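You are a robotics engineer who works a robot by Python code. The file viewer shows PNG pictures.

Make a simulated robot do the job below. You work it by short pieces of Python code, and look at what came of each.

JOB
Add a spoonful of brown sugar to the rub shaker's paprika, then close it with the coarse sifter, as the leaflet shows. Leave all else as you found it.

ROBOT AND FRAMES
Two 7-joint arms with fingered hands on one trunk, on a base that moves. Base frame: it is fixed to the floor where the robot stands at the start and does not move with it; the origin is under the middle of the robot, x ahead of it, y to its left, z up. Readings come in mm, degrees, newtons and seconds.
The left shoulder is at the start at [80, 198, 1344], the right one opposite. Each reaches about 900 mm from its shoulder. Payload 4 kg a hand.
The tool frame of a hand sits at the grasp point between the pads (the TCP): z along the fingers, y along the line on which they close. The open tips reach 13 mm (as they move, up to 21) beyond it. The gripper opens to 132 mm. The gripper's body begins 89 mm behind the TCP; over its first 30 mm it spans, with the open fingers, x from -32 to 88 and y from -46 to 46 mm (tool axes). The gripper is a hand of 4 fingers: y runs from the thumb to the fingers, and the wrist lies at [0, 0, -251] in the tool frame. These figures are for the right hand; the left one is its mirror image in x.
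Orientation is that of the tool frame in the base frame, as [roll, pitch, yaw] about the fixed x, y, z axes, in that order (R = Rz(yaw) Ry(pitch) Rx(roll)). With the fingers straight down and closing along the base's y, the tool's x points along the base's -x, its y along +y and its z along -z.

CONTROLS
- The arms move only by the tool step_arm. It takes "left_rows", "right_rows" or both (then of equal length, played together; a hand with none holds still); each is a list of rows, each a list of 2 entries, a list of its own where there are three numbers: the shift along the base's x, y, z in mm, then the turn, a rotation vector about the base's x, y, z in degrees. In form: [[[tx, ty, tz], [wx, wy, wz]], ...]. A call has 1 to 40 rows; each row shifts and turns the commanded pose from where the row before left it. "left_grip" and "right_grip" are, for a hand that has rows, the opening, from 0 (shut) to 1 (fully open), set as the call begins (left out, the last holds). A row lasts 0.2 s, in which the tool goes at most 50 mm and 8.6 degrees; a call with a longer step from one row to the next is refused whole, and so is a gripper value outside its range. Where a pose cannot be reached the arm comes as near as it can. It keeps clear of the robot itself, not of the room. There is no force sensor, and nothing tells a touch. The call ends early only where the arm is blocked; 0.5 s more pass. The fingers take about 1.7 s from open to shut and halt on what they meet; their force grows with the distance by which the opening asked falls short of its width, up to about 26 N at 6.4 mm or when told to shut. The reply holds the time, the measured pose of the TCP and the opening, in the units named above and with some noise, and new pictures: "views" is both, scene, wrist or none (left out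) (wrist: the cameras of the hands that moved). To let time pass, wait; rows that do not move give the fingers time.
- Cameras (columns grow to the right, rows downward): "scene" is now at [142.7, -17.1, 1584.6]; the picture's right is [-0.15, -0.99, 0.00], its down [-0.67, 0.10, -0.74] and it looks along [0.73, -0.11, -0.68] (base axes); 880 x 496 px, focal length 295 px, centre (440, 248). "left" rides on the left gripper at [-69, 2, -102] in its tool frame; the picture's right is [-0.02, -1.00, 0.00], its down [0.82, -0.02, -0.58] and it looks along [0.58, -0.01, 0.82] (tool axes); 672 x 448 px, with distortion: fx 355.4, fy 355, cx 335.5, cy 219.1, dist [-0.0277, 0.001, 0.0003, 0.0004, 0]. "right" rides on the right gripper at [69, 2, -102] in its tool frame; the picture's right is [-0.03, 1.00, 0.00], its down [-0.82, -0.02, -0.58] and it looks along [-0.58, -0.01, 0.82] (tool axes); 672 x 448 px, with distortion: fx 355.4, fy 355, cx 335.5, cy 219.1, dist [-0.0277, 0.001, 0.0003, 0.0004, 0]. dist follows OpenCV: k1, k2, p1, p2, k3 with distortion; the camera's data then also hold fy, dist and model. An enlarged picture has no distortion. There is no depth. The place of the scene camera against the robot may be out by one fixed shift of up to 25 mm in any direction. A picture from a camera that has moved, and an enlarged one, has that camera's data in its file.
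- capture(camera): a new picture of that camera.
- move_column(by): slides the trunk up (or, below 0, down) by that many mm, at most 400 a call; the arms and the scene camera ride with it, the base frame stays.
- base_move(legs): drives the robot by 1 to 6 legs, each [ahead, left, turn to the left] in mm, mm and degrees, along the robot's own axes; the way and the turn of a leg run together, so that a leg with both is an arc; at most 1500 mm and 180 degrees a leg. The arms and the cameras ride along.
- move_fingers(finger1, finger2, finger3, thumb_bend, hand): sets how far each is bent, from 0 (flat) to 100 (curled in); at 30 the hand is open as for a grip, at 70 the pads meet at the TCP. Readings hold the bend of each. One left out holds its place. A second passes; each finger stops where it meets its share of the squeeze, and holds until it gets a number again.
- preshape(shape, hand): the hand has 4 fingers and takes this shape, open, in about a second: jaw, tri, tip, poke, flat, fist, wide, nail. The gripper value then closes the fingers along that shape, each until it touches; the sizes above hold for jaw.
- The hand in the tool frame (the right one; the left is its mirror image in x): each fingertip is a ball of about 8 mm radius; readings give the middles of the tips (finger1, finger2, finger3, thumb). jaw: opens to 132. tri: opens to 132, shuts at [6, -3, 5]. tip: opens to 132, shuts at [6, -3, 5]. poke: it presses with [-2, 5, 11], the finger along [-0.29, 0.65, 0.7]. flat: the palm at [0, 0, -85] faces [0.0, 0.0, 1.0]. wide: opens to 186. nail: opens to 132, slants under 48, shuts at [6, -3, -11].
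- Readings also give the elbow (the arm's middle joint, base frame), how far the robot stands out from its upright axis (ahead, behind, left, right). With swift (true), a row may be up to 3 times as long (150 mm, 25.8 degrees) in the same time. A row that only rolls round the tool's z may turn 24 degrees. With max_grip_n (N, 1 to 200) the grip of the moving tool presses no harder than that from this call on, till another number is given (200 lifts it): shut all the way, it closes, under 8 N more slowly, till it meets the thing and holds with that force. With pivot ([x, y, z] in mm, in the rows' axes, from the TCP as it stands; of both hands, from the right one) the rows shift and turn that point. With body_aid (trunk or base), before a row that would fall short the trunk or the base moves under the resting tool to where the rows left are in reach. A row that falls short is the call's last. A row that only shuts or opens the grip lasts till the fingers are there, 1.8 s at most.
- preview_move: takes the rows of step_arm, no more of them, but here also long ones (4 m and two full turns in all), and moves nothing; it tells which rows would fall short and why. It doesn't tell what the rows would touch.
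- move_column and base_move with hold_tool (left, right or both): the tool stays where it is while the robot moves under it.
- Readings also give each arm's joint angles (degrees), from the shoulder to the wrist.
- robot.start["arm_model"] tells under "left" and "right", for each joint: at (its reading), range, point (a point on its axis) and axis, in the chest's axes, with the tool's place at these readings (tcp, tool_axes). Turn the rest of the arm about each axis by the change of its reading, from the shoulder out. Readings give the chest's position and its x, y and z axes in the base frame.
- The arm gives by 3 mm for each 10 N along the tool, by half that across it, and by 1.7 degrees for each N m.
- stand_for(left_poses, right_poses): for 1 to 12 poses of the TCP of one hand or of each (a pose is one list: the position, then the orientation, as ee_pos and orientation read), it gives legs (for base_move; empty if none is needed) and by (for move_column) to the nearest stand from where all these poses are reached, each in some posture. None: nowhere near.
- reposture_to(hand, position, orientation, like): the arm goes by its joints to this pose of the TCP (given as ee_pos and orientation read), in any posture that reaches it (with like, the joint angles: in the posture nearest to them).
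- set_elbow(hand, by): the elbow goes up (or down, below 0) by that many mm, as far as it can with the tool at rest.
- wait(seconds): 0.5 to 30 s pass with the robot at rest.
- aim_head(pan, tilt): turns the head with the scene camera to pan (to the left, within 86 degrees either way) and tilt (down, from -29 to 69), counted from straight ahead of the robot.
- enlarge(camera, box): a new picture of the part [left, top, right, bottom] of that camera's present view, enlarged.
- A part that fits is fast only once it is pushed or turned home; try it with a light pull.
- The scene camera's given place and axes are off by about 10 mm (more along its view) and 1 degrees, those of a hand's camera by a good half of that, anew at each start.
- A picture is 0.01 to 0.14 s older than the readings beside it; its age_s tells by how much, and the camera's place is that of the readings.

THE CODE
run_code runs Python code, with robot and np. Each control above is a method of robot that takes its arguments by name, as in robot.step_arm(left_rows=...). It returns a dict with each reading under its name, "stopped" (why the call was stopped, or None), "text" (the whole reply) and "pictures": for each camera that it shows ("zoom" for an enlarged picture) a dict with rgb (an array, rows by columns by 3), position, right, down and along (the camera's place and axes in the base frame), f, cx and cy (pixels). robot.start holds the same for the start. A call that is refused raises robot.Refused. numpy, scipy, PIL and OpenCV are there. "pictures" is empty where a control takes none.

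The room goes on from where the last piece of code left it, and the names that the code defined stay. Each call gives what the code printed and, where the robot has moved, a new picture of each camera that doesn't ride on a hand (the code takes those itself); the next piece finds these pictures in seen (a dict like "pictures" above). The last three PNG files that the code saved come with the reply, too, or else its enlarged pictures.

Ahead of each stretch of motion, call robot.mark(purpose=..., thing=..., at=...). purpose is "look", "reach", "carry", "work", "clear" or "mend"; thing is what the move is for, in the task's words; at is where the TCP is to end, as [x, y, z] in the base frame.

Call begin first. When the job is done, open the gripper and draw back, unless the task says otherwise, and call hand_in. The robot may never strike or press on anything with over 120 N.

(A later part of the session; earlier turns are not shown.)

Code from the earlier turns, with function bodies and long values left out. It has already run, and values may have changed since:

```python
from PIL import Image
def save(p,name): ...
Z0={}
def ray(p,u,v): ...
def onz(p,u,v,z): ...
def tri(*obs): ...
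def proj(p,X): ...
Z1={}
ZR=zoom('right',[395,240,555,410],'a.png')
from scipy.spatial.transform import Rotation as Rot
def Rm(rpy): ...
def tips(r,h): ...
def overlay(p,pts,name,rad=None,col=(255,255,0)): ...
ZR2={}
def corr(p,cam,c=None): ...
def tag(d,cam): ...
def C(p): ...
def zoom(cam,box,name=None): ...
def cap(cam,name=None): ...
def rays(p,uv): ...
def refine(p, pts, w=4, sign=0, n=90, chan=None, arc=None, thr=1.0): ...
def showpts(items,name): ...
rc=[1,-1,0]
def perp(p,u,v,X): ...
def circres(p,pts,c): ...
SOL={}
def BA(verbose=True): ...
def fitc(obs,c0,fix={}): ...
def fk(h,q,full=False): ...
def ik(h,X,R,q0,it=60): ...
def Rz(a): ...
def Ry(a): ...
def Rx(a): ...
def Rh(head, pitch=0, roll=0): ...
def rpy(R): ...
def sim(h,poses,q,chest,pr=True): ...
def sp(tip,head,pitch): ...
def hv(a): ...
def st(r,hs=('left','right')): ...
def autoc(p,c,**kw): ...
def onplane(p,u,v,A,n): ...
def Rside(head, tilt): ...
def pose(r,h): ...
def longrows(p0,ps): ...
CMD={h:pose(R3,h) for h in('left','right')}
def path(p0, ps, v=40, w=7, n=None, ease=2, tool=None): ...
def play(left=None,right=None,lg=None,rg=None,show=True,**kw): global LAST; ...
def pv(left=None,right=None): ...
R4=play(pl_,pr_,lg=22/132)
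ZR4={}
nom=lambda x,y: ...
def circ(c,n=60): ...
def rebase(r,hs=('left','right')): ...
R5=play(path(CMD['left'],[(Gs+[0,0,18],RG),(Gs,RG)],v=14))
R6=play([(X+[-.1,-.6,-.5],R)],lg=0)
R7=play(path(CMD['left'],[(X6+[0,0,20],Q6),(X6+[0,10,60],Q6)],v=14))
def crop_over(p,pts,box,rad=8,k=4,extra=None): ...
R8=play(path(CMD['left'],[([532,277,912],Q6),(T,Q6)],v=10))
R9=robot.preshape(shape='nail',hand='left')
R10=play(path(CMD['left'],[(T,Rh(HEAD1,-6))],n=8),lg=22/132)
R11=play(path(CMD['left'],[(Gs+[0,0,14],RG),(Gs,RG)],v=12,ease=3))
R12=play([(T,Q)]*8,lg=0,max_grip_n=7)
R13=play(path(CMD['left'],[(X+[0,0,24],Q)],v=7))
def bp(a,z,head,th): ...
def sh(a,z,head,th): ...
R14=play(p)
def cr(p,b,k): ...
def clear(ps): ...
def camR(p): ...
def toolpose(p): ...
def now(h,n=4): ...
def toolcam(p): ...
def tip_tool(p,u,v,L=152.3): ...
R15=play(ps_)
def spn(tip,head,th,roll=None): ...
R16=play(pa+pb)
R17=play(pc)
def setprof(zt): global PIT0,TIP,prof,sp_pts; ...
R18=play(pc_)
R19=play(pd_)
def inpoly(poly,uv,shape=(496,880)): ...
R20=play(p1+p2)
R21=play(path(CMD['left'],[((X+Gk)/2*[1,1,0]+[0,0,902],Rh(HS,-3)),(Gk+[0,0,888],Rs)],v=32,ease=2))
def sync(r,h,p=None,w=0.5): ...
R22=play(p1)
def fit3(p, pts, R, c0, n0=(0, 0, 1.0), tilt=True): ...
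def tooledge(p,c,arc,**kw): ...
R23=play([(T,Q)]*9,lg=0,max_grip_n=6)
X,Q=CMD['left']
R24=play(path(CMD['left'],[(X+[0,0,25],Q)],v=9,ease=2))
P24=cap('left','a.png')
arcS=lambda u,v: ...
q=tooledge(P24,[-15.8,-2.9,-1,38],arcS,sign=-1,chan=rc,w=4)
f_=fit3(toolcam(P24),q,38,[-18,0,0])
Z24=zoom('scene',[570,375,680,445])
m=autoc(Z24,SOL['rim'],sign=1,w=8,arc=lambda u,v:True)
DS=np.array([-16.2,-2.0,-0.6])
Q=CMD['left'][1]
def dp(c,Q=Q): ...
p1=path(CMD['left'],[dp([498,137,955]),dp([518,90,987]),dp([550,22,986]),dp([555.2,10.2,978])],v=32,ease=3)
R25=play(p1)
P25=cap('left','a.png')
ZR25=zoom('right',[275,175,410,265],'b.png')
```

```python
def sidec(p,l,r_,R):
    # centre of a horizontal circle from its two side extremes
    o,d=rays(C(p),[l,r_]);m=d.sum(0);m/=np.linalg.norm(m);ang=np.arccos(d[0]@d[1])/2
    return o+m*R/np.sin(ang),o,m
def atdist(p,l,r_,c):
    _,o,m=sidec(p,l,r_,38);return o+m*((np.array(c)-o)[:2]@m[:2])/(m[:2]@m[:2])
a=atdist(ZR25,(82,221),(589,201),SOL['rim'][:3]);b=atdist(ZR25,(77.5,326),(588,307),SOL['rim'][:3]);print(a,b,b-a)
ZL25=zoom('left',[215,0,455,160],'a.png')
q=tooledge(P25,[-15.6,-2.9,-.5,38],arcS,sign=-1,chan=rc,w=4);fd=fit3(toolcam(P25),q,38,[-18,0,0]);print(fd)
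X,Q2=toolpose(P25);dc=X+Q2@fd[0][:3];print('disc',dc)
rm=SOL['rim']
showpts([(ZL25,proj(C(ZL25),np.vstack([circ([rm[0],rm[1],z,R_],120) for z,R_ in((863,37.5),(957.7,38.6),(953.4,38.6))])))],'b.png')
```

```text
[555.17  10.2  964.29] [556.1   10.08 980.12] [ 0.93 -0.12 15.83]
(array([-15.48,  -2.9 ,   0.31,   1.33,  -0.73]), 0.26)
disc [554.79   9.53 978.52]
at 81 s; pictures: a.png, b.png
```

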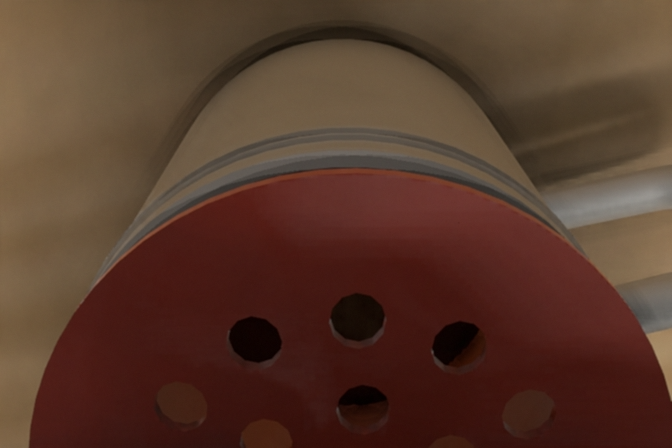

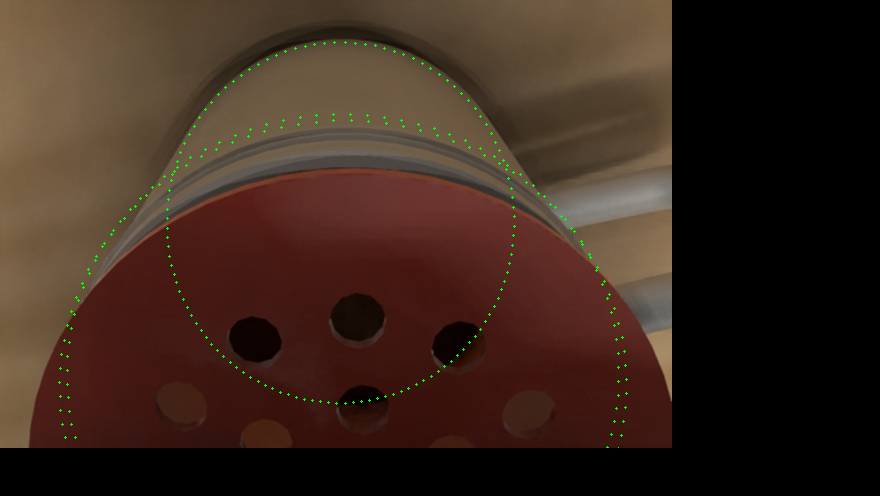

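```python
a=(255*(np.clip(ZL25['rgb'][100:320]/140.,0,1))**0.8).astype(np.uint8);Image.fromarray(a).resize((1344,440),Image.BICUBIC).save('a.png')
rid=refine(ZL25,[(135,226),(180,185),(240,152),(290,138),(350,133),(410,139),(470,159),(520,190),(555,222),(345,690),(72,420),(620,420)],sign=0,w=3,n=200,arc=lambda u,v:v<215)
rin=refine(ZL25,[(200,199),(260,170),(310,158),(355,155),(410,160),(470,178),(520,207),(345,700),(68,430),(628,430)],sign=0,w=4,n=200,arc=lambda u,v:v<205)
print(fitc([(ZL25,rid)],[555,10,959.5,38.4],{2:959.5,3:38.4}),fitc([(ZL25,rin)],[555,10,965,38],{2:965,3:38}))
print('walls',fitc([(ZL25,[(190,122),(168,162),(147,203),(502,138),(520,165),(545,202)][:0]+[(235,75),(290,46),(345,39),(400,50),(450,80)])],[555,10,863,37],{2:864,3:37.5}))
o,d=rays(C(ZL25),[(183,137),(150,197),(500,136),(540,195)])
for z in(0,):
  nl=np.cross(d[0],[0,0,1]);nl/=np.linalg.norm(nl);nl2=np.cross(d[1],[0,0,1]);nl2/=np.linalg.norm(nl2)
  nr=np.cross(d[2],[0,0,1]);nr/=np.linalg.norm(nr);nr2=np.cross(d[3],[0,0,1]);nr2/=np.linalg.norm(nr2)
  A_=np.array([nl[:2],nl2[:2],nr[:2],nr2[:2]]);sg=np.sign(A_@(np.array([555,10])-o[:2]));print('tangent',np.linalg.lstsq(A_,38*sg+A_@o[:2],rcond=None)[0])
showpts([(ZL25,np.vstack([rid,rin]))],'b.png')
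```

```text
(array([554.23,   9.9 , 959.5 ,  38.4 ]), 0.28) (array([553.18,   9.47, 965.  ,  38.  ]), 0.15)
walls (array([555.89,  10.36, 864.  ,  37.5 ]), 0.02)
tangent [554.82   9.97]
at 81 s; pictures: a.png, b.png
```

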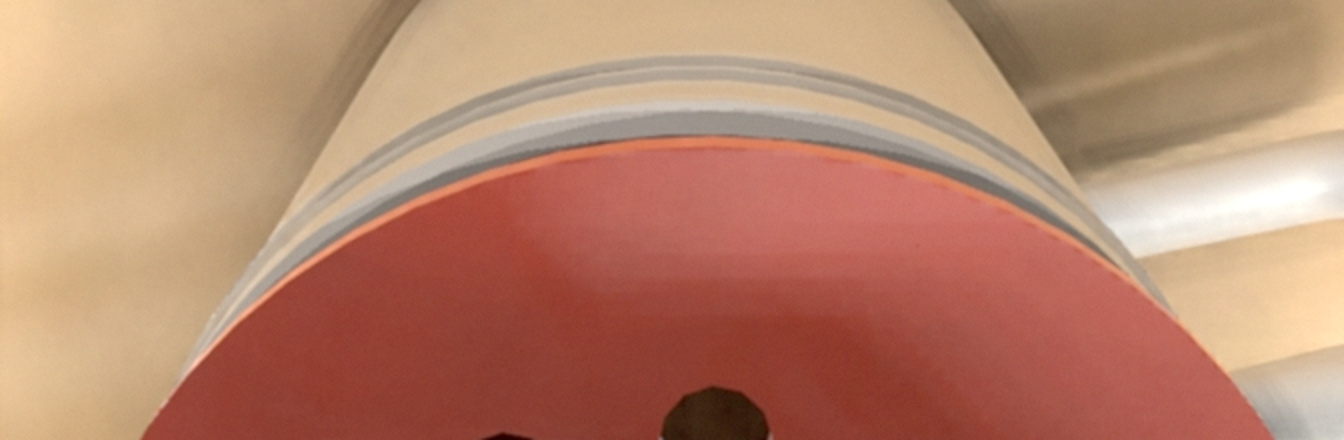

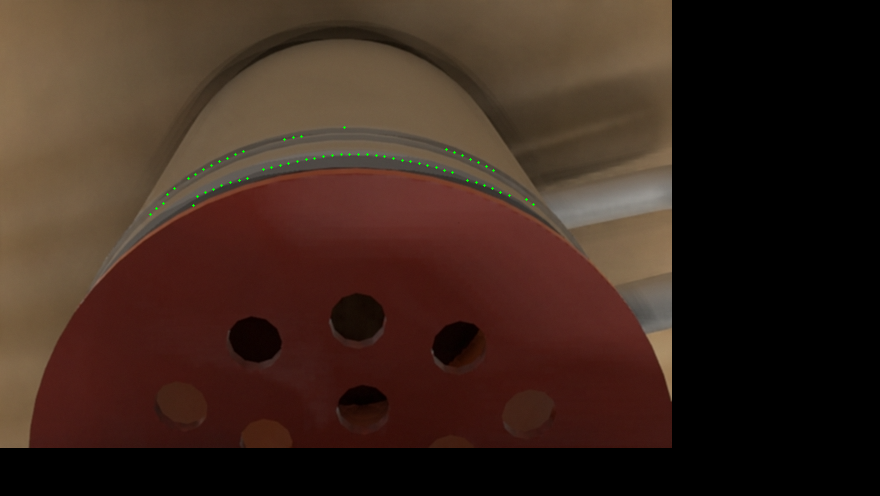

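```python
X,Q=CMD['left'];T=X+[-0.85,0.3,-14.0]
robot.mark(purpose='carry',thing='coarse sifter',at=list(map(float,T)))
R26=play(path(CMD['left'],[(X+[-.85,.3,-6],Q),(T,Q)],v=4.5,ease=1))
P26=cap('left','a.png');ZR26=zoom('right',[275,175,410,265],'b.png')
```

```text
left rows 5 err [-1.5  0.6  1.7] [-0.1 -0.1  0.2]
t 82.0 stopped None chest [106.1, 195.0, 1365.6]
left [537.4, 16.4, 965.4] [-179.9, -0.9, 168.2] w 5.1 nail q [-46.9, 19.1, 41.5, 47.9, 126.5, 140.1, -109.0] bend [73.0, 76.0, 76.0, 57.0]
at 82 s; pictures: scene, a.png, b.png
```

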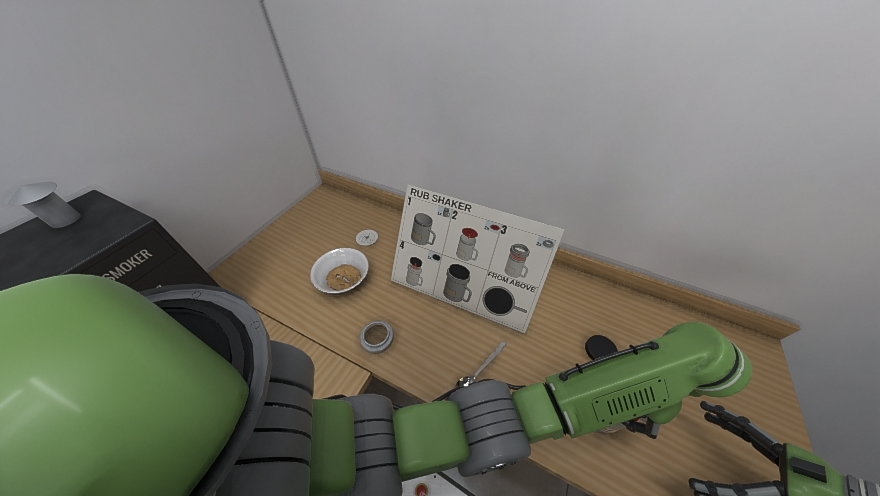

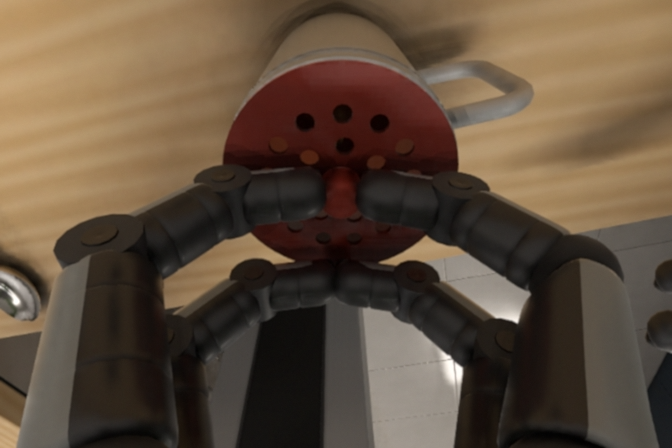

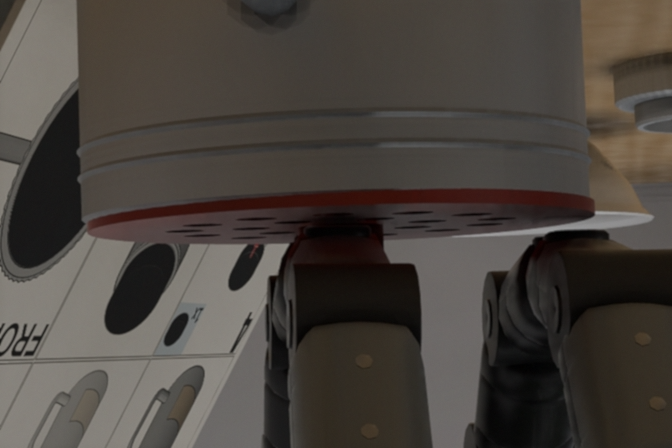

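```python
X,Q=CMD['left']
robot.mark(purpose='clear',thing='coarse sifter',at=list(map(float,X+[0,0,42])))
h0=(X+[0,0,0.5],Q)
r=play([h0]*3+path(h0,[(X+[0,0,42],Q)],v=16,ease=2),lg=25/132)
r=robot.preshape(shape='jaw',hand='left');st(r,['left'])
P27=cap('left','a.png');ZR27=zoom('right',[275,175,410,265],'b.png');Z27=zoom('scene',[335,310,420,360],'c.png')
RGc=np.array([*SOL['ring'][:2],0.])
```

```text
left rows 8 err [-0.6  0.3  0. ] [-0.1 -0.1  0.2]
t 85.0 stopped None chest [106.1, 195.0, 1365.6]
left [538.3, 16.1, 1005.7] [-179.9, -0.9, 168.2] w 23.2 nail q [-46.8, 18.8, 49.3, 44.0, 120.5, 147.8, -114.9] bend [68.0, 68.0, 68.0, 51.0]
t 85.9 stopped None chest [106.1, 195.0, 1365.6]
left [538.3, 16.0, 1005.8] [-179.9, -0.9, 168.2] w 128.7 jaw q [-46.8, 18.9, 49.2, 44.0, 120.5, 147.8, -114.9] bend [30.0, 31.0, 31.0, 32.0]
at 86 s; pictures: scene, a.png, b.png, c.png
```

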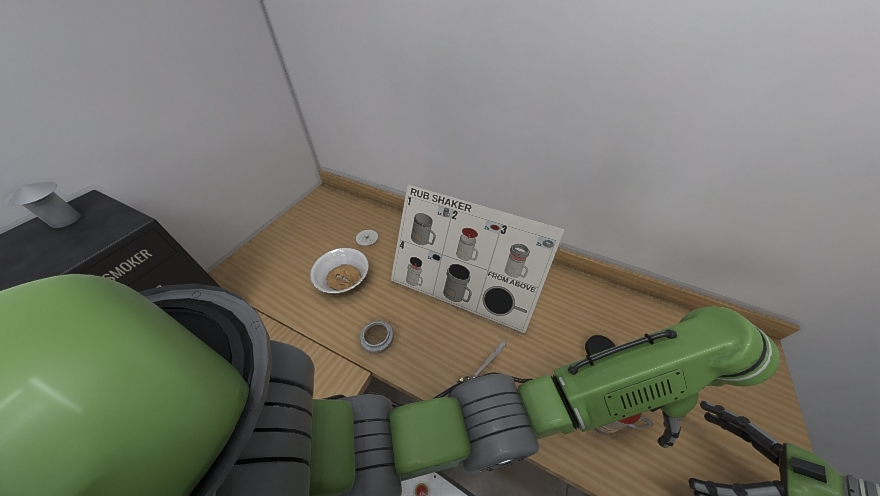

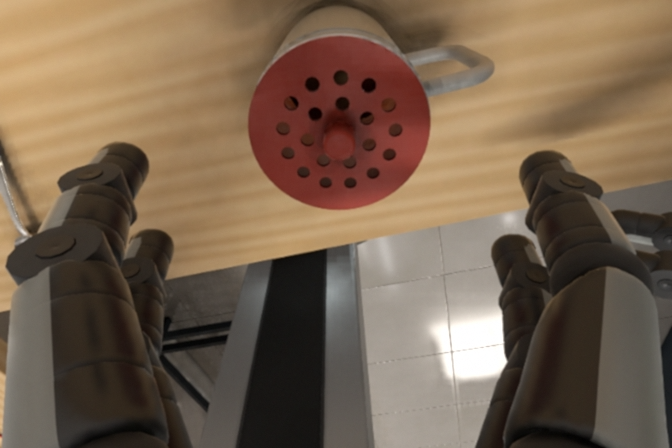

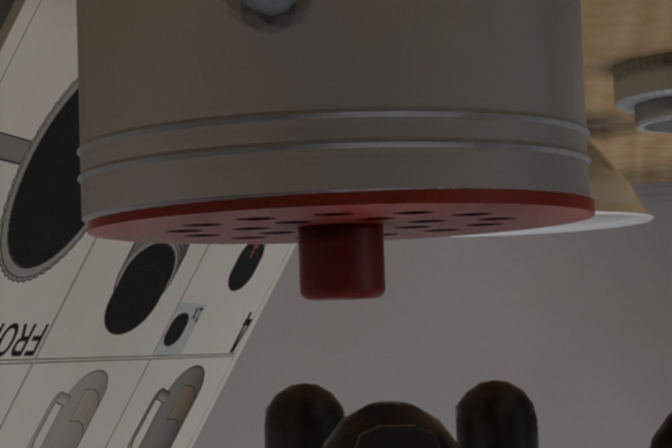

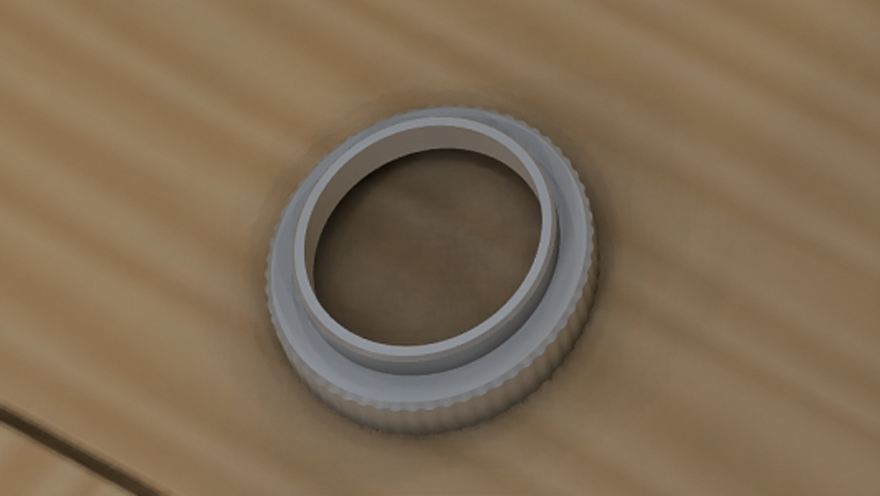

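```python
m=autoc(Z27,SOL['ring'],sign=1,w=8,arc=lambda u,v:True);print('ring',fitc([m],SOL['ring'],{2:888.1,3:30.9}))
m=autoc(P27,[554.4,10,967,38],sign=-1,chan=rc,w=5);print('sifter',fitc([m],[554.4,10,967,38],{3:38}),toolpose(P27)[0],CMD['left'][0])
HR=300.
ps=[([520,200,985],Rh(212)),([485,430,940],Rh(268)),(RGc+[0,0,915],Rh(HR))]
p1=path(CMD['left'],ps,v=44,w=8,ease=2);print(len(p1));pv(p1)
robot.mark(purpose='reach',thing='ring',at=list(map(float,p1[-1][0])))
R28=play(p1,lg=104/132,max_grip_n=200)
P28=cap('left','a.png');ZR28=zoom('right',[365,160,465,227],'b.png');Z28=zoom('scene',[570,370,680,445],'c.png')
print(R28['left_fingertips'])
```

```text
ring (array([449.84, 560.84, 888.1 ,  30.9 ]), 0.21)
sifter (array([553.08,  10.  , 965.48,  38.  ]), 0.07) [ 538.52   16.03 1005.52] [ 538.91   15.83 1005.68]
19
every row is in reach
left fingertips at the last pose, as now bent (base frame): [[377.0, 540.0, 909.0], [395.0, 508.0, 909.0], [522.0, 582.0, 910.0], [504.0, 613.0, 910.0]]
left rows 19 err [-1.1 -2.4  0.6] [0.2 0.  0.2]
t 90.7 stopped None chest [105.5, 197.4, 1365.2]
left [448.7, 558.4, 915.6] [-179.9, 0.2, -59.8] w 102.1 jaw q [31.4, -25.5, 45.6, 95.4, 114.3, 154.5, -67.1] bend [39.0, 39.0, 39.0, 40.0]
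[[-18.7, 60.0, 4.8], [18.3, 60.4, 6.4], [17.8, -59.4, 5.8], [-17.7, -60.0, 5.3]]
at 91 s; pictures: scene, a.png, b.png, c.png
```

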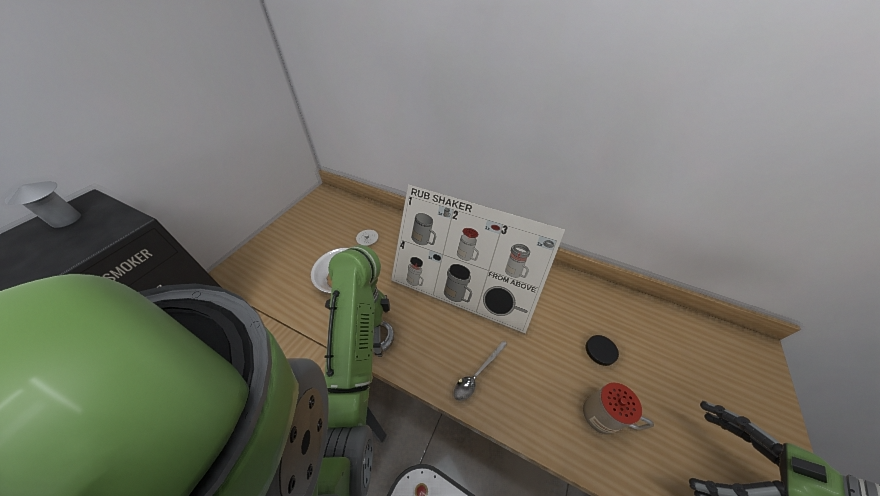

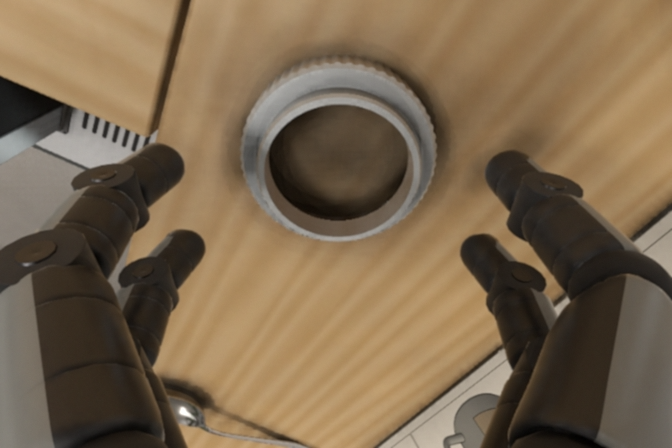

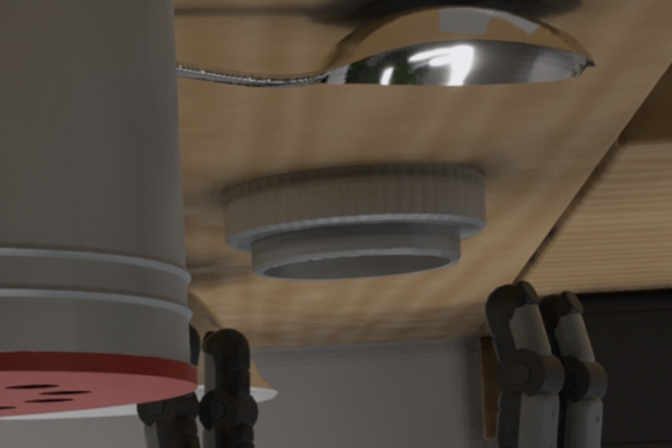

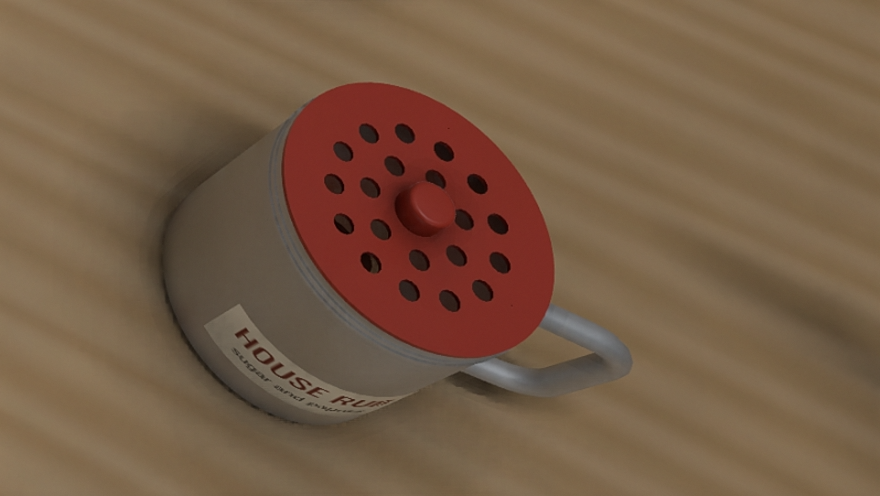

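```python
def ringtool(p,c,arc=lambda u,v:True,w=4):
    q=tooledge(p,[*c,30.9],arc,sign=1,w=w);f=fit3(toolcam(p),q,30.9,c);f0=fit3(toolcam(p),q,30.9,c,tilt=False)
    q=tooledge(p,[*f0[0][:3],30.9],arc,sign=1,w=2);f=fit3(toolcam(p),q,30.9,c);f0=fit3(toolcam(p),q,30.9,c,tilt=False);return f,f0,q
f,f0,q=ringtool(P28,[0,-2,27.5]);print(f,f0);showpts([(P28,q)],'a.png')
print(toolpose(P28)[0],CMD['left'][0])
```

```text
(array([-1.87, -3.03, 27.84, -0.34, -0.6 ]), 0.08) (array([-1.72, -3.  , 28.25, -0.  , -0.  ]), 0.11)
[450.45 557.71 915.88] [449.84 560.76 915.  ]
at 91 s; pictures: a.png
```

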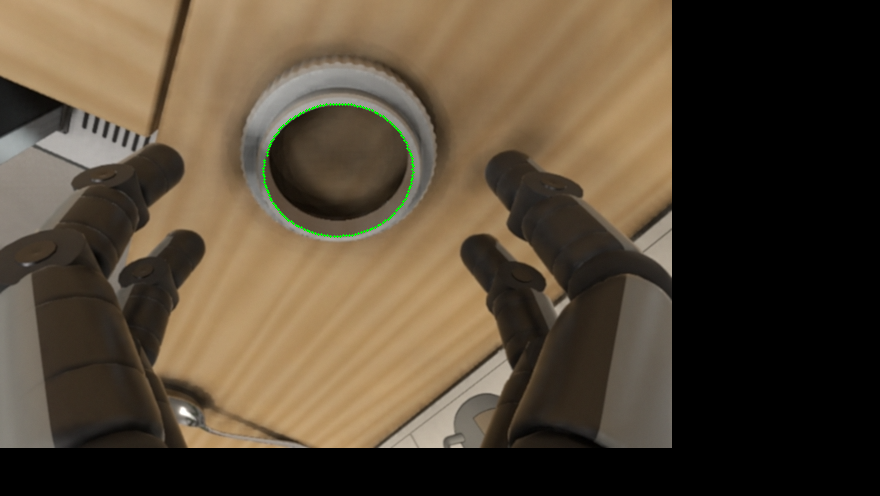

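```python
X,Q=CMD['left'];T=X+[1.0,3.0,-39.5]
robot.mark(purpose='reach',thing='ring',at=list(map(float,T)))
r=play(path(CMD['left'],[(X+[1,3,-20],Q),(T,Q)],v=14,ease=2),show=False)
Pa=cap('left');f,f0,q=ringtool(Pa,[0,-1,-11.5],arc=lambda u,v:True,w=7);print(f,f0)
if np.linalg.norm(f0[0][:2])<5 and f0[1]<0.6:
    R29=play([CMD['left']],lg=0)
    print(R29['left_fingertips'])
P29=cap('left','a.png');ZR29=zoom('right',[365,160,465,227],'b.png')
```

```text
left rows 5 err [-0.6 -0.8  1.1] [0.2 0.  0.2]
(array([  1.43,   0.33, -11.01,  -0.25,  -0.53]), 0.06) (array([  1.63,   0.37, -10.66,  -0.  ,  -0.  ]), 0.1)
left rows 1 err [-0.7 -1.4  0.5] [0.2 0.  0.2]
t 94.2 stopped None chest [105.7, 197.5, 1365.2]
left [450.1, 562.4, 876.0] [-179.9, 0.2, -59.8] w 69.7 jaw q [32.0, -20.6, 34.1, 97.3, 123.5, 143.4, -58.5] bend [50.0, 50.0, 48.0, 48.0]
[[-18.1, 41.8, 4.6], [18.0, 41.6, 4.7], [18.4, -44.9, 5.6], [-19.3, -43.9, 5.4]]
at 94 s; pictures: scene, a.png, b.png
```

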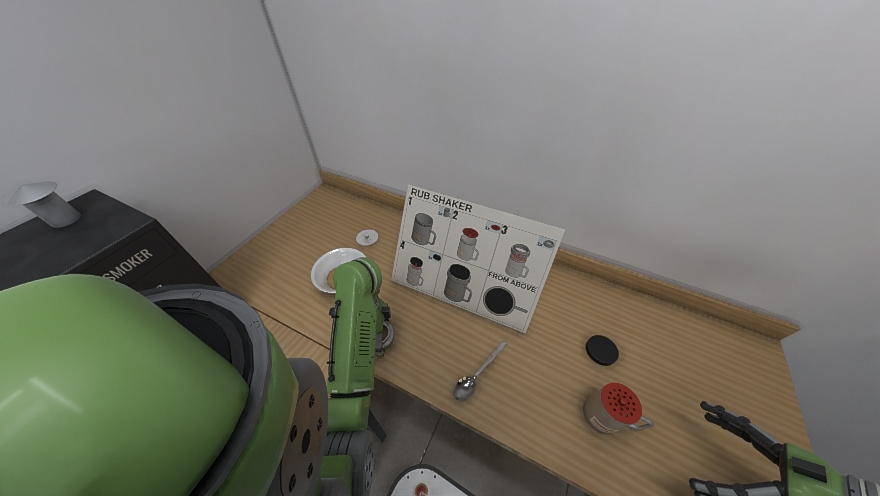

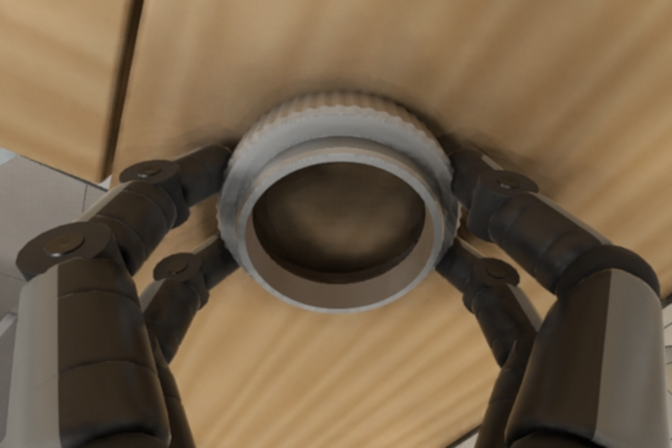

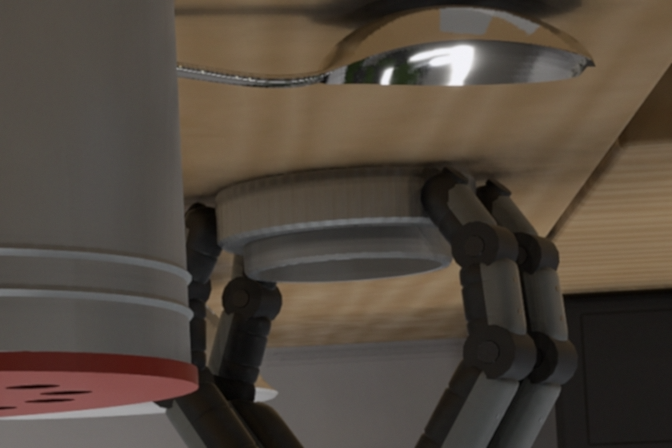

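```python
f,f0,q=ringtool(P29,[1,-1.5,-11],w=7);print(f,f0)
X,Q=CMD['left']
robot.mark(purpose='carry',thing='ring',at=list(map(float,X+[3,-10,35])))
R30=play(path(CMD['left'],[(X+[0,0,15],Q),(X+[3,-10,35],Q)],v=12,ease=2),max_grip_n=12)
print(R30['left_fingertips'])
P30=cap('left','a.png');ZR30=zoom('right',[365,170,465,237],'b.png')
f,f0,q=ringtool(P30,f0[0][:3],w=7);print(f,f0)
```

```text
(array([  1.99,  -2.89, -12.31,  -0.38,  -0.61]), 0.09) (array([  2.24,  -2.84, -11.9 ,  -0.  ,  -0.  ]), 0.14)
left rows 6 err [-0.6  0.1  1.8] [0.2 0.  0.2]
t 95.9 stopped None chest [105.7, 197.4, 1365.2]
left [453.2, 553.9, 912.3] [-179.9, 0.2, -59.8] w 71.3 jaw q [30.2, -24.6, 43.9, 95.9, 115.0, 153.7, -65.2] bend [50.0, 49.0, 47.0, 48.0]
[[-18.1, 42.6, 4.3], [18.0, 41.6, 4.7], [18.6, -45.4, 5.2], [-18.9, -44.7, 4.5]]
(array([  1.91,  -3.05, -12.06,  -0.35,  -0.59]), 0.08) (array([  2.17,  -3.01, -11.63,  -0.  ,  -0.  ]), 0.13)
at 96 s; pictures: scene, a.png, b.png
```

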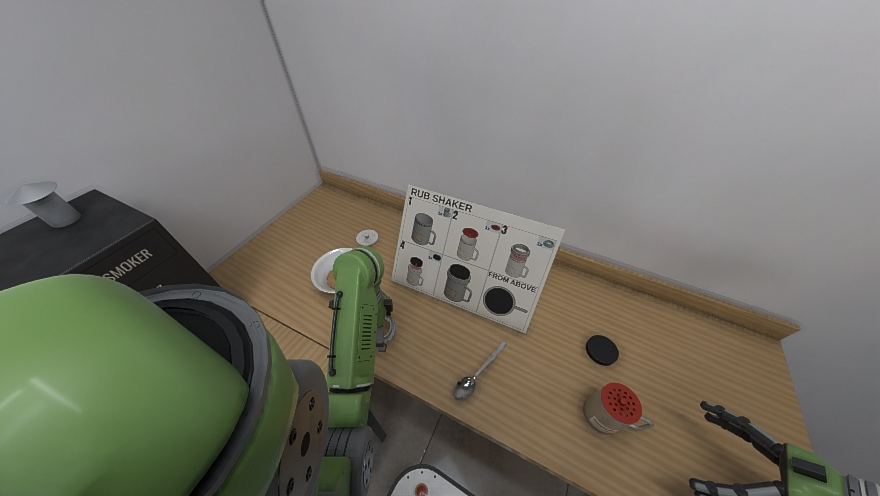

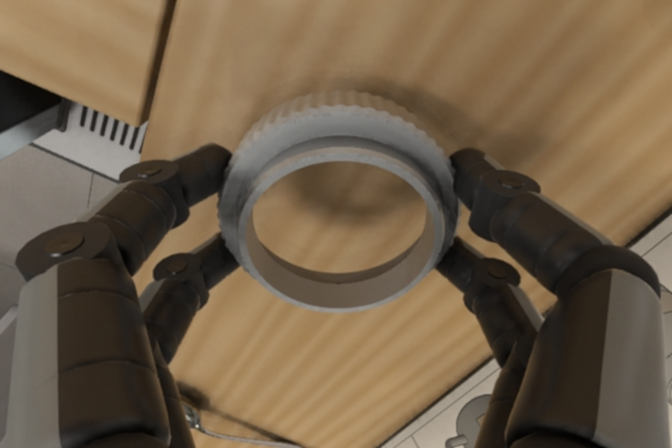

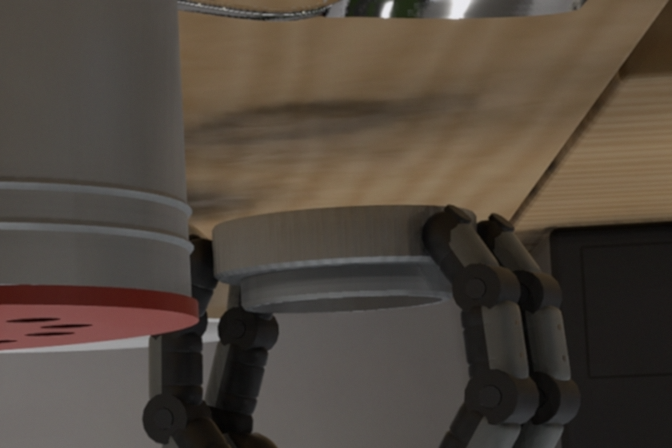

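```python
SHc=np.array([555.0,10.1,0.])
DR=np.array([0.3,-1.6,0.]);HP=425.
def rp(z,h,c=None):
    R=Rh(h);return ((SHc if c is None else c)+[0,0,z]-R@DR,R)
ps=[([505,380,960],Rh(340)),([540,150,1003],Rh(392)),(rp(1003,418)[0]+[-2,18,0],Rh(418)),rp(988,HP)]
p1=path(CMD['left'],ps,v=42,w=8,ease=3);print(len(p1));pv(p1)
robot.mark(purpose='carry',thing='ring',at=list(map(float,p1[-1][0])))
R31=play(p1)
P31=cap('left','a.png');ZR31=zoom('right',[252,170,432,290],'b.png');ZL31=zoom('left',[170,80,520,313],'c.png')
print([l for l in R31['text'].split('\n') if 'allow' in l])
```

```text
19
every row is in reach
left fingertips at the last pose, as now bent (base frame): [[587.0, -25.0, 983.0], [602.0, 8.0, 983.0], [522.0, 45.0, 984.0], [507.0, 11.0, 984.0]]
left rows 19 err [ 0.4 -0.4  0.2] [-0.2  0.2  0.1]
t 101.1 stopped None chest [107.3, 194.8, 1365.2]
left [556.7, 8.8, 988.2] [-179.9, 0.3, 65.1] w 71.3 jaw q [-46.1, 33.0, 16.7, 65.9, 114.2, 155.1, 135.0] bend [50.0, 49.0, 47.0, 48.0]
["left joints allow a turn about the tool's z of: [330.0, -40.0]"]
at 101 s; pictures: scene, a.png, b.png, c.png
```

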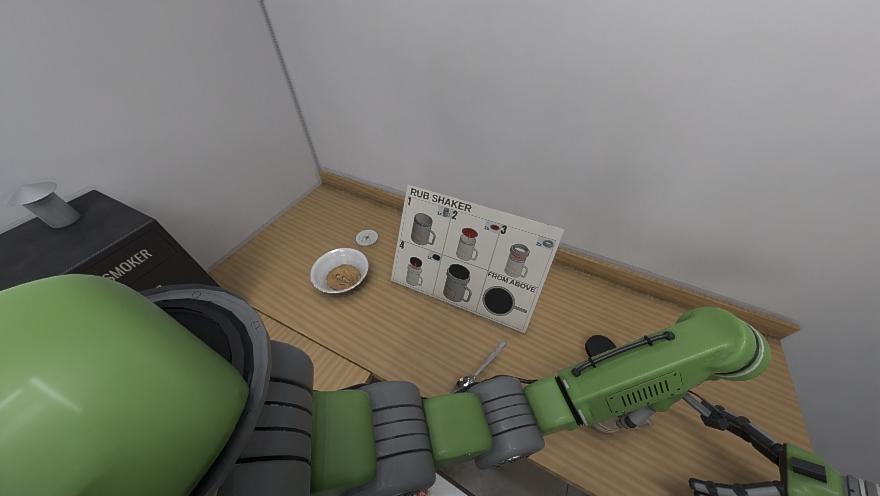

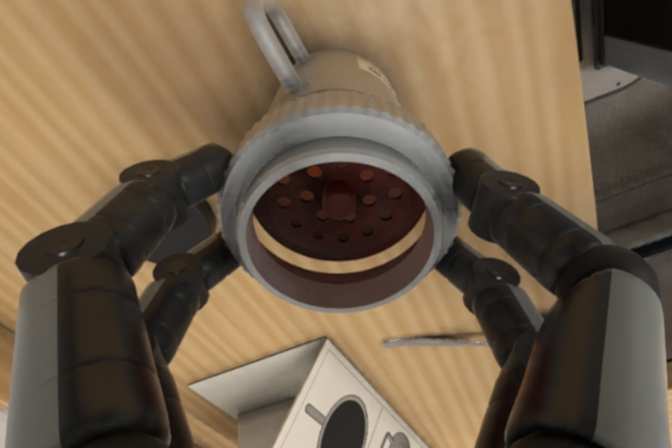

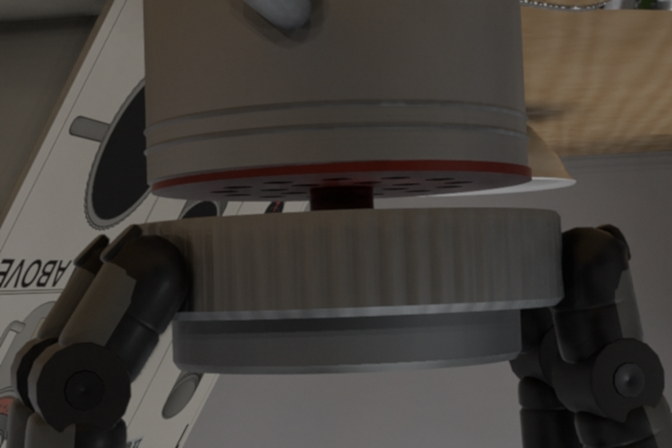

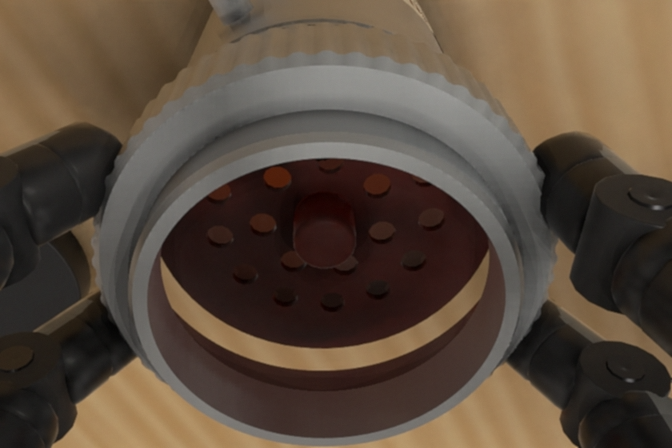

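```python
cs=[555,10.1,965]
a=atdist(ZR31,(148,186),(529,170),cs);s_=atdist(ZR31,(151,194),(532,180),cs);b=atdist(ZR31,(174,363),(522,351),cs);print(a,s_,b,'ring-shaker',b-a,'ring-sifter',b-s_)
print('dist',sidec(ZR31,(148,186),(529,170),38)[0],sidec(ZR31,(174,363),(522,351),34)[0])
f,f0,q=ringtool(P31,[2,-3,-12],w=4);print(f,f0)
X,Q=toolpose(P31);rt=X+Q@f0[0][:3];print('ring top',rt)
dz=(b-s_)[2]
far=refine(ZL31,[(165,262),(200,300),(260,335),(330,348),(400,335),(455,295),(487,253),(330,-20),(150,130),(510,130)],sign=1,w=5,n=200,arc=lambda u,v:v>268)
zs=rt[2]-dz
print('sifter',fitc([(ZL31,far)],[555,10,zs,38],{2:zs,3:38}),'knob',onz(C(ZL31),324,243,zs+10.3))
hol=[(277,177),(377,184),(262,223),(382,231),(220,235),(431,217),(245,273),(414,260),(285,297),(377,289),(332,301)]
H=np.array([onz(C(ZL31),*h,zs) for h in hol]);print(np.linalg.norm(H[:,:2]-onz(C(ZL31),324,243,zs+10.3)[:2],axis=1))
print('holes',fitc([(ZL31,[(220,235),(431,217),(245,273),(414,260),(285,297),(377,289),(332,301),(219,190),(425,177)])],[555,10,zs,22],{2:zs}))
showpts([(ZL31,far)],'a.png')
```

```text
[553.58  10.28 966.97] [553.06  10.34 968.81] [ 552.95   10.36 1002.85] ring-shaker [-0.63  0.08 35.88] ring-sifter [-0.1   0.01 34.04]
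dist [553.54   9.95 966.99] [ 552.53    6.95 1002.66]
(array([  2.25,  -3.05, -11.86,  -0.39,  -0.66]), 0.04) (array([  2.52,  -3.  , -11.4 ,  -0.  ,  -0.  ]), 0.13)
ring top [ 555.55   11.7  1000.49]
sifter (array([554.93,  10.53, 966.45,  38.  ]), 0.03) knob [555.22  11.23 976.75]
[13.77 13.84 13.39 13.37 23.12 23.35 23.01 23.4  23.21 22.99 22.78]
holes (array([555.06,  11.16, 966.45,  23.18]), 0.12)
at 101 s; pictures: a.png
```

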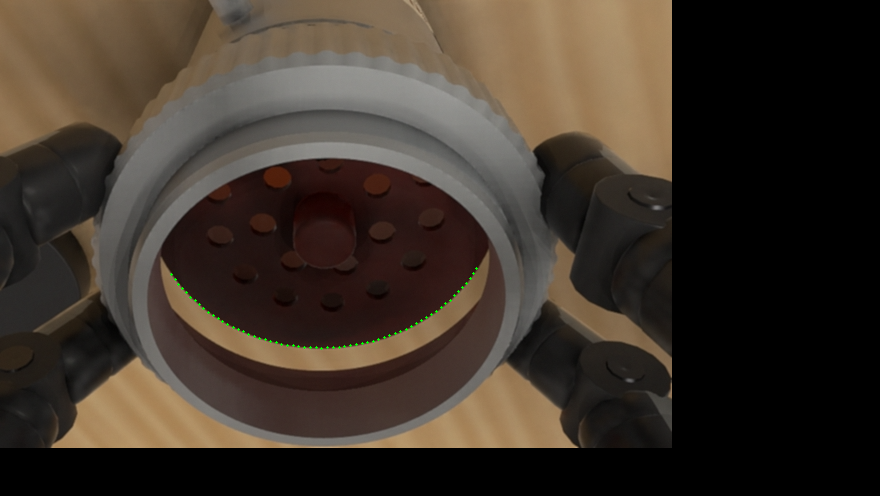

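```python
X31,Q=CMD['left'];T=X31+[0.2,-0.6,-16.5]
robot.mark(purpose='carry',thing='ring',at=list(map(float,T)))
R32=play(path(CMD['left'],[(X31+[.2,-.6,-5],Q),(T,Q)],v=4,ease=1))
P32=cap('left','a.png');ZR32=zoom('right',[252,170,432,290],'b.png')
f,f0,q=ringtool(P32,[2,-3,-12],w=5);print(f,f0)
```

```text
left rows 6 err [0.2 0.3 3. ] [-0.2  0.2  0.1]
t 102.8 stopped None chest [105.8, 196.2, 1365.8]
left [556.7, 8.9, 974.5] [-179.9, 0.3, 65.1] w 71.2 jaw q [-46.0, 34.0, 12.9, 66.7, 118.4, 150.3, 139.1] bend [50.0, 49.0, 47.0, 48.0]
(array([  2.25,  -3.12, -12.17,  -0.34,  -0.4 ]), 0.05) (array([  2.41,  -3.08, -11.89,  -0.  ,  -0.  ]), 0.1)
at 103 s; pictures: scene, a.png, b.png
```

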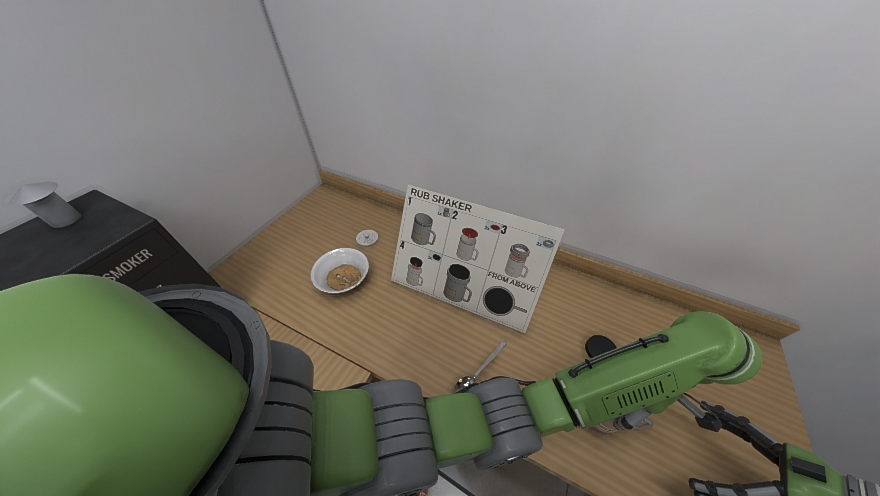

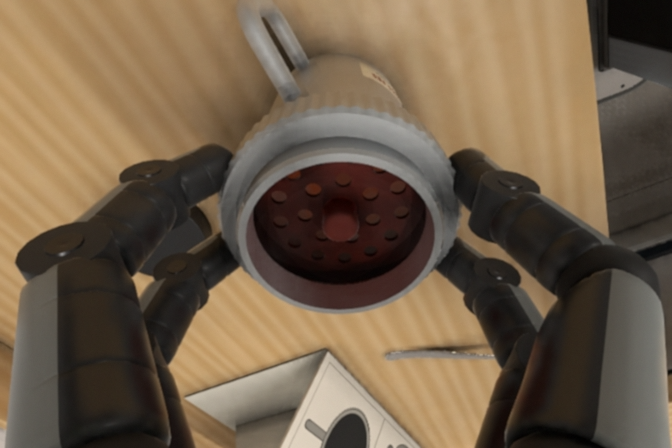

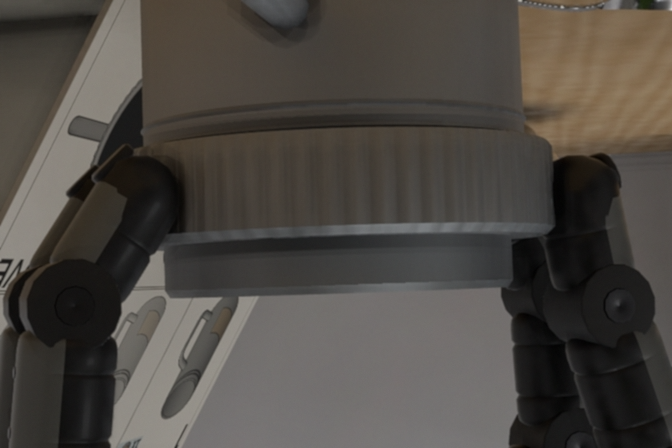

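```python
ZR32b=zoom('right',[205,50,475,230],'a.png')
obs=[(Z28,(575,378)),(Z28,(603,369)),(Z24,(610,355)),(Z1['shaker'],(675,411)),(Z0['shaker'],(581,275)),(ZR2['shaker'],(141,225)),(ZR4['shaker'],(277,150)),(ZR4['shaker'],(277,230)),(P25,(490,75)),(P26,(502,79)),(P27,(474,58)),(ZR,(162,235))]
A_=[];b_=[]
for p,uv in obs:
    o,d=ray(C(p),*uv);n=np.cross(d,[0,0,1]);n/=np.linalg.norm(n);A_.append(n[:2]);b_.append(n[:2]@o[:2])
A_=np.array(A_);b_=np.array(b_);HB=np.linalg.lstsq(A_,b_,rcond=None)[0];print(HB,(A_@HB-b_).round(1))
ln=np.array([[*HB,z] for z in range(885,940,5)])
showpts([(p,proj(C(p),ln)) for p in (Z28,ZR32b,P26,ZR2['shaker'])],'b.png')
```

```text
[559.14 -61.28] [-0.5 -1.   0.   0.6  0.   1.5  1.1  0.6  0.9  0.5  1.4  0.5]
at 103 s; pictures: a.png, b.png
```

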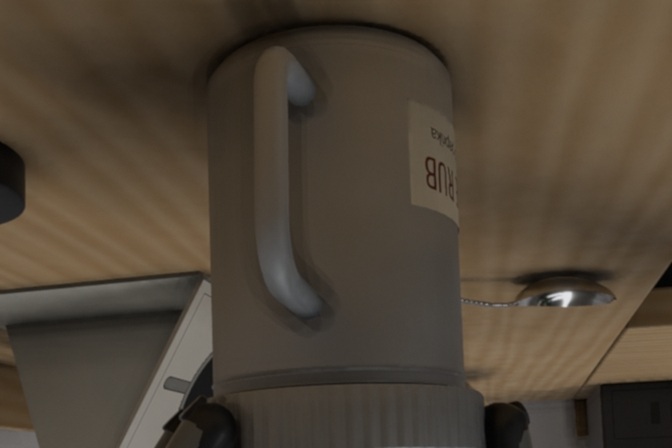

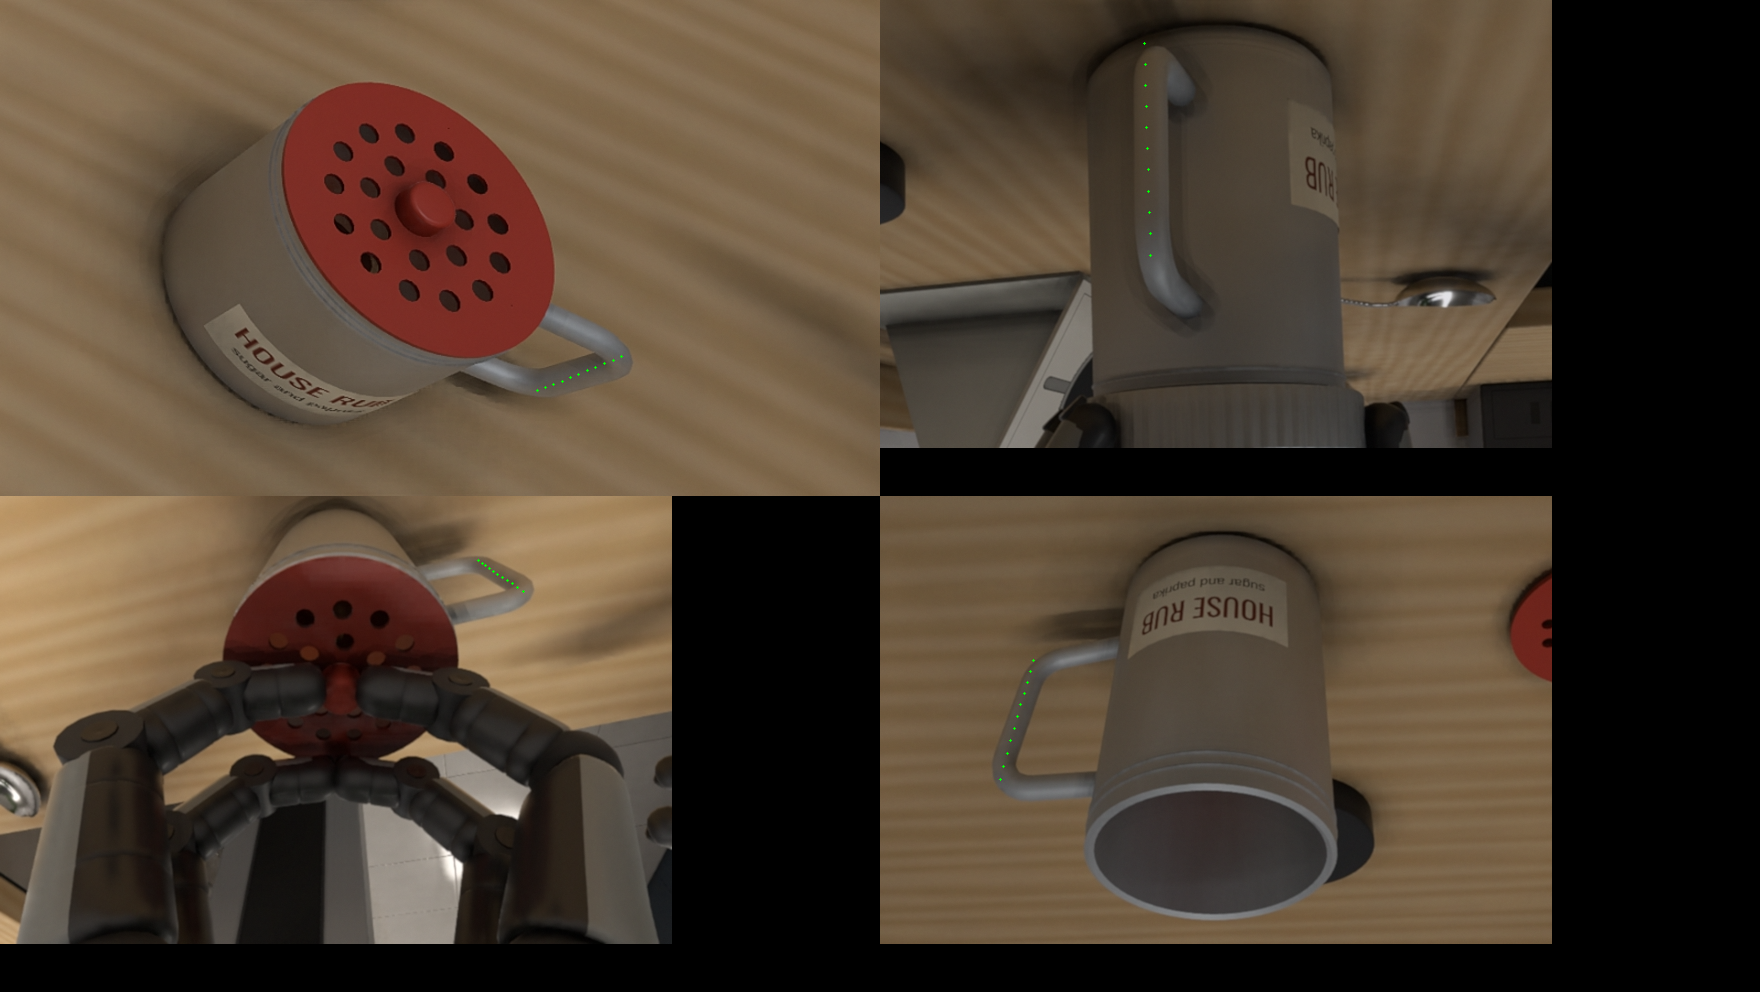

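```python
Rs_=[R4,R5,R6,R7,R8,R9,R10,R11,R12,R13,R14,R15,R16,R17,R18,R19,R20,R21,R22,R23,R24,R25,R26,R28,R29,R30,R31,R32]
E=np.array([r['right_ee_pos'] for r in Rs_]);print(E.mean(0),E.std(0),E[-6:].mean(0),CMD['right'][0])
CMD['right']=(E[-10:].mean(0),Rot.from_matrix(np.array([pose(r,'right')[1] for r in Rs_[-6:]])).mean().as_matrix())
RH=Rside(85,38);PT=np.array([-18,0,5.])
GH=np.array([558.6,-60,917])-RH@PT;print(GH,GH+RH@[18,0,5],GH+RH@[88,0,-89])
p1=path(CMD['right'],[(GH-RH[:,2]*35,RH),(GH,RH)],v=14,ease=3);print(len(p1));pv(None,p1)
```

```text
[ 545.74 -132.54  973.13] [0.5  0.69 0.49] [ 545.67 -132.48  972.92] [ 545.8 -134.4  972.2]
[557.29 -74.96 905.89] [556.67 -82.08 888.63] [ 546.46 -198.8   891.34]
10
every row is in reach
right fingertips at the last pose, as now bent (base frame): [[483.0, -76.0, 888.0], [485.0, -54.0, 916.0], [632.0, -67.0, 916.0], [630.0, -89.0, 888.0]]
at 103 s; pictures: scene
```

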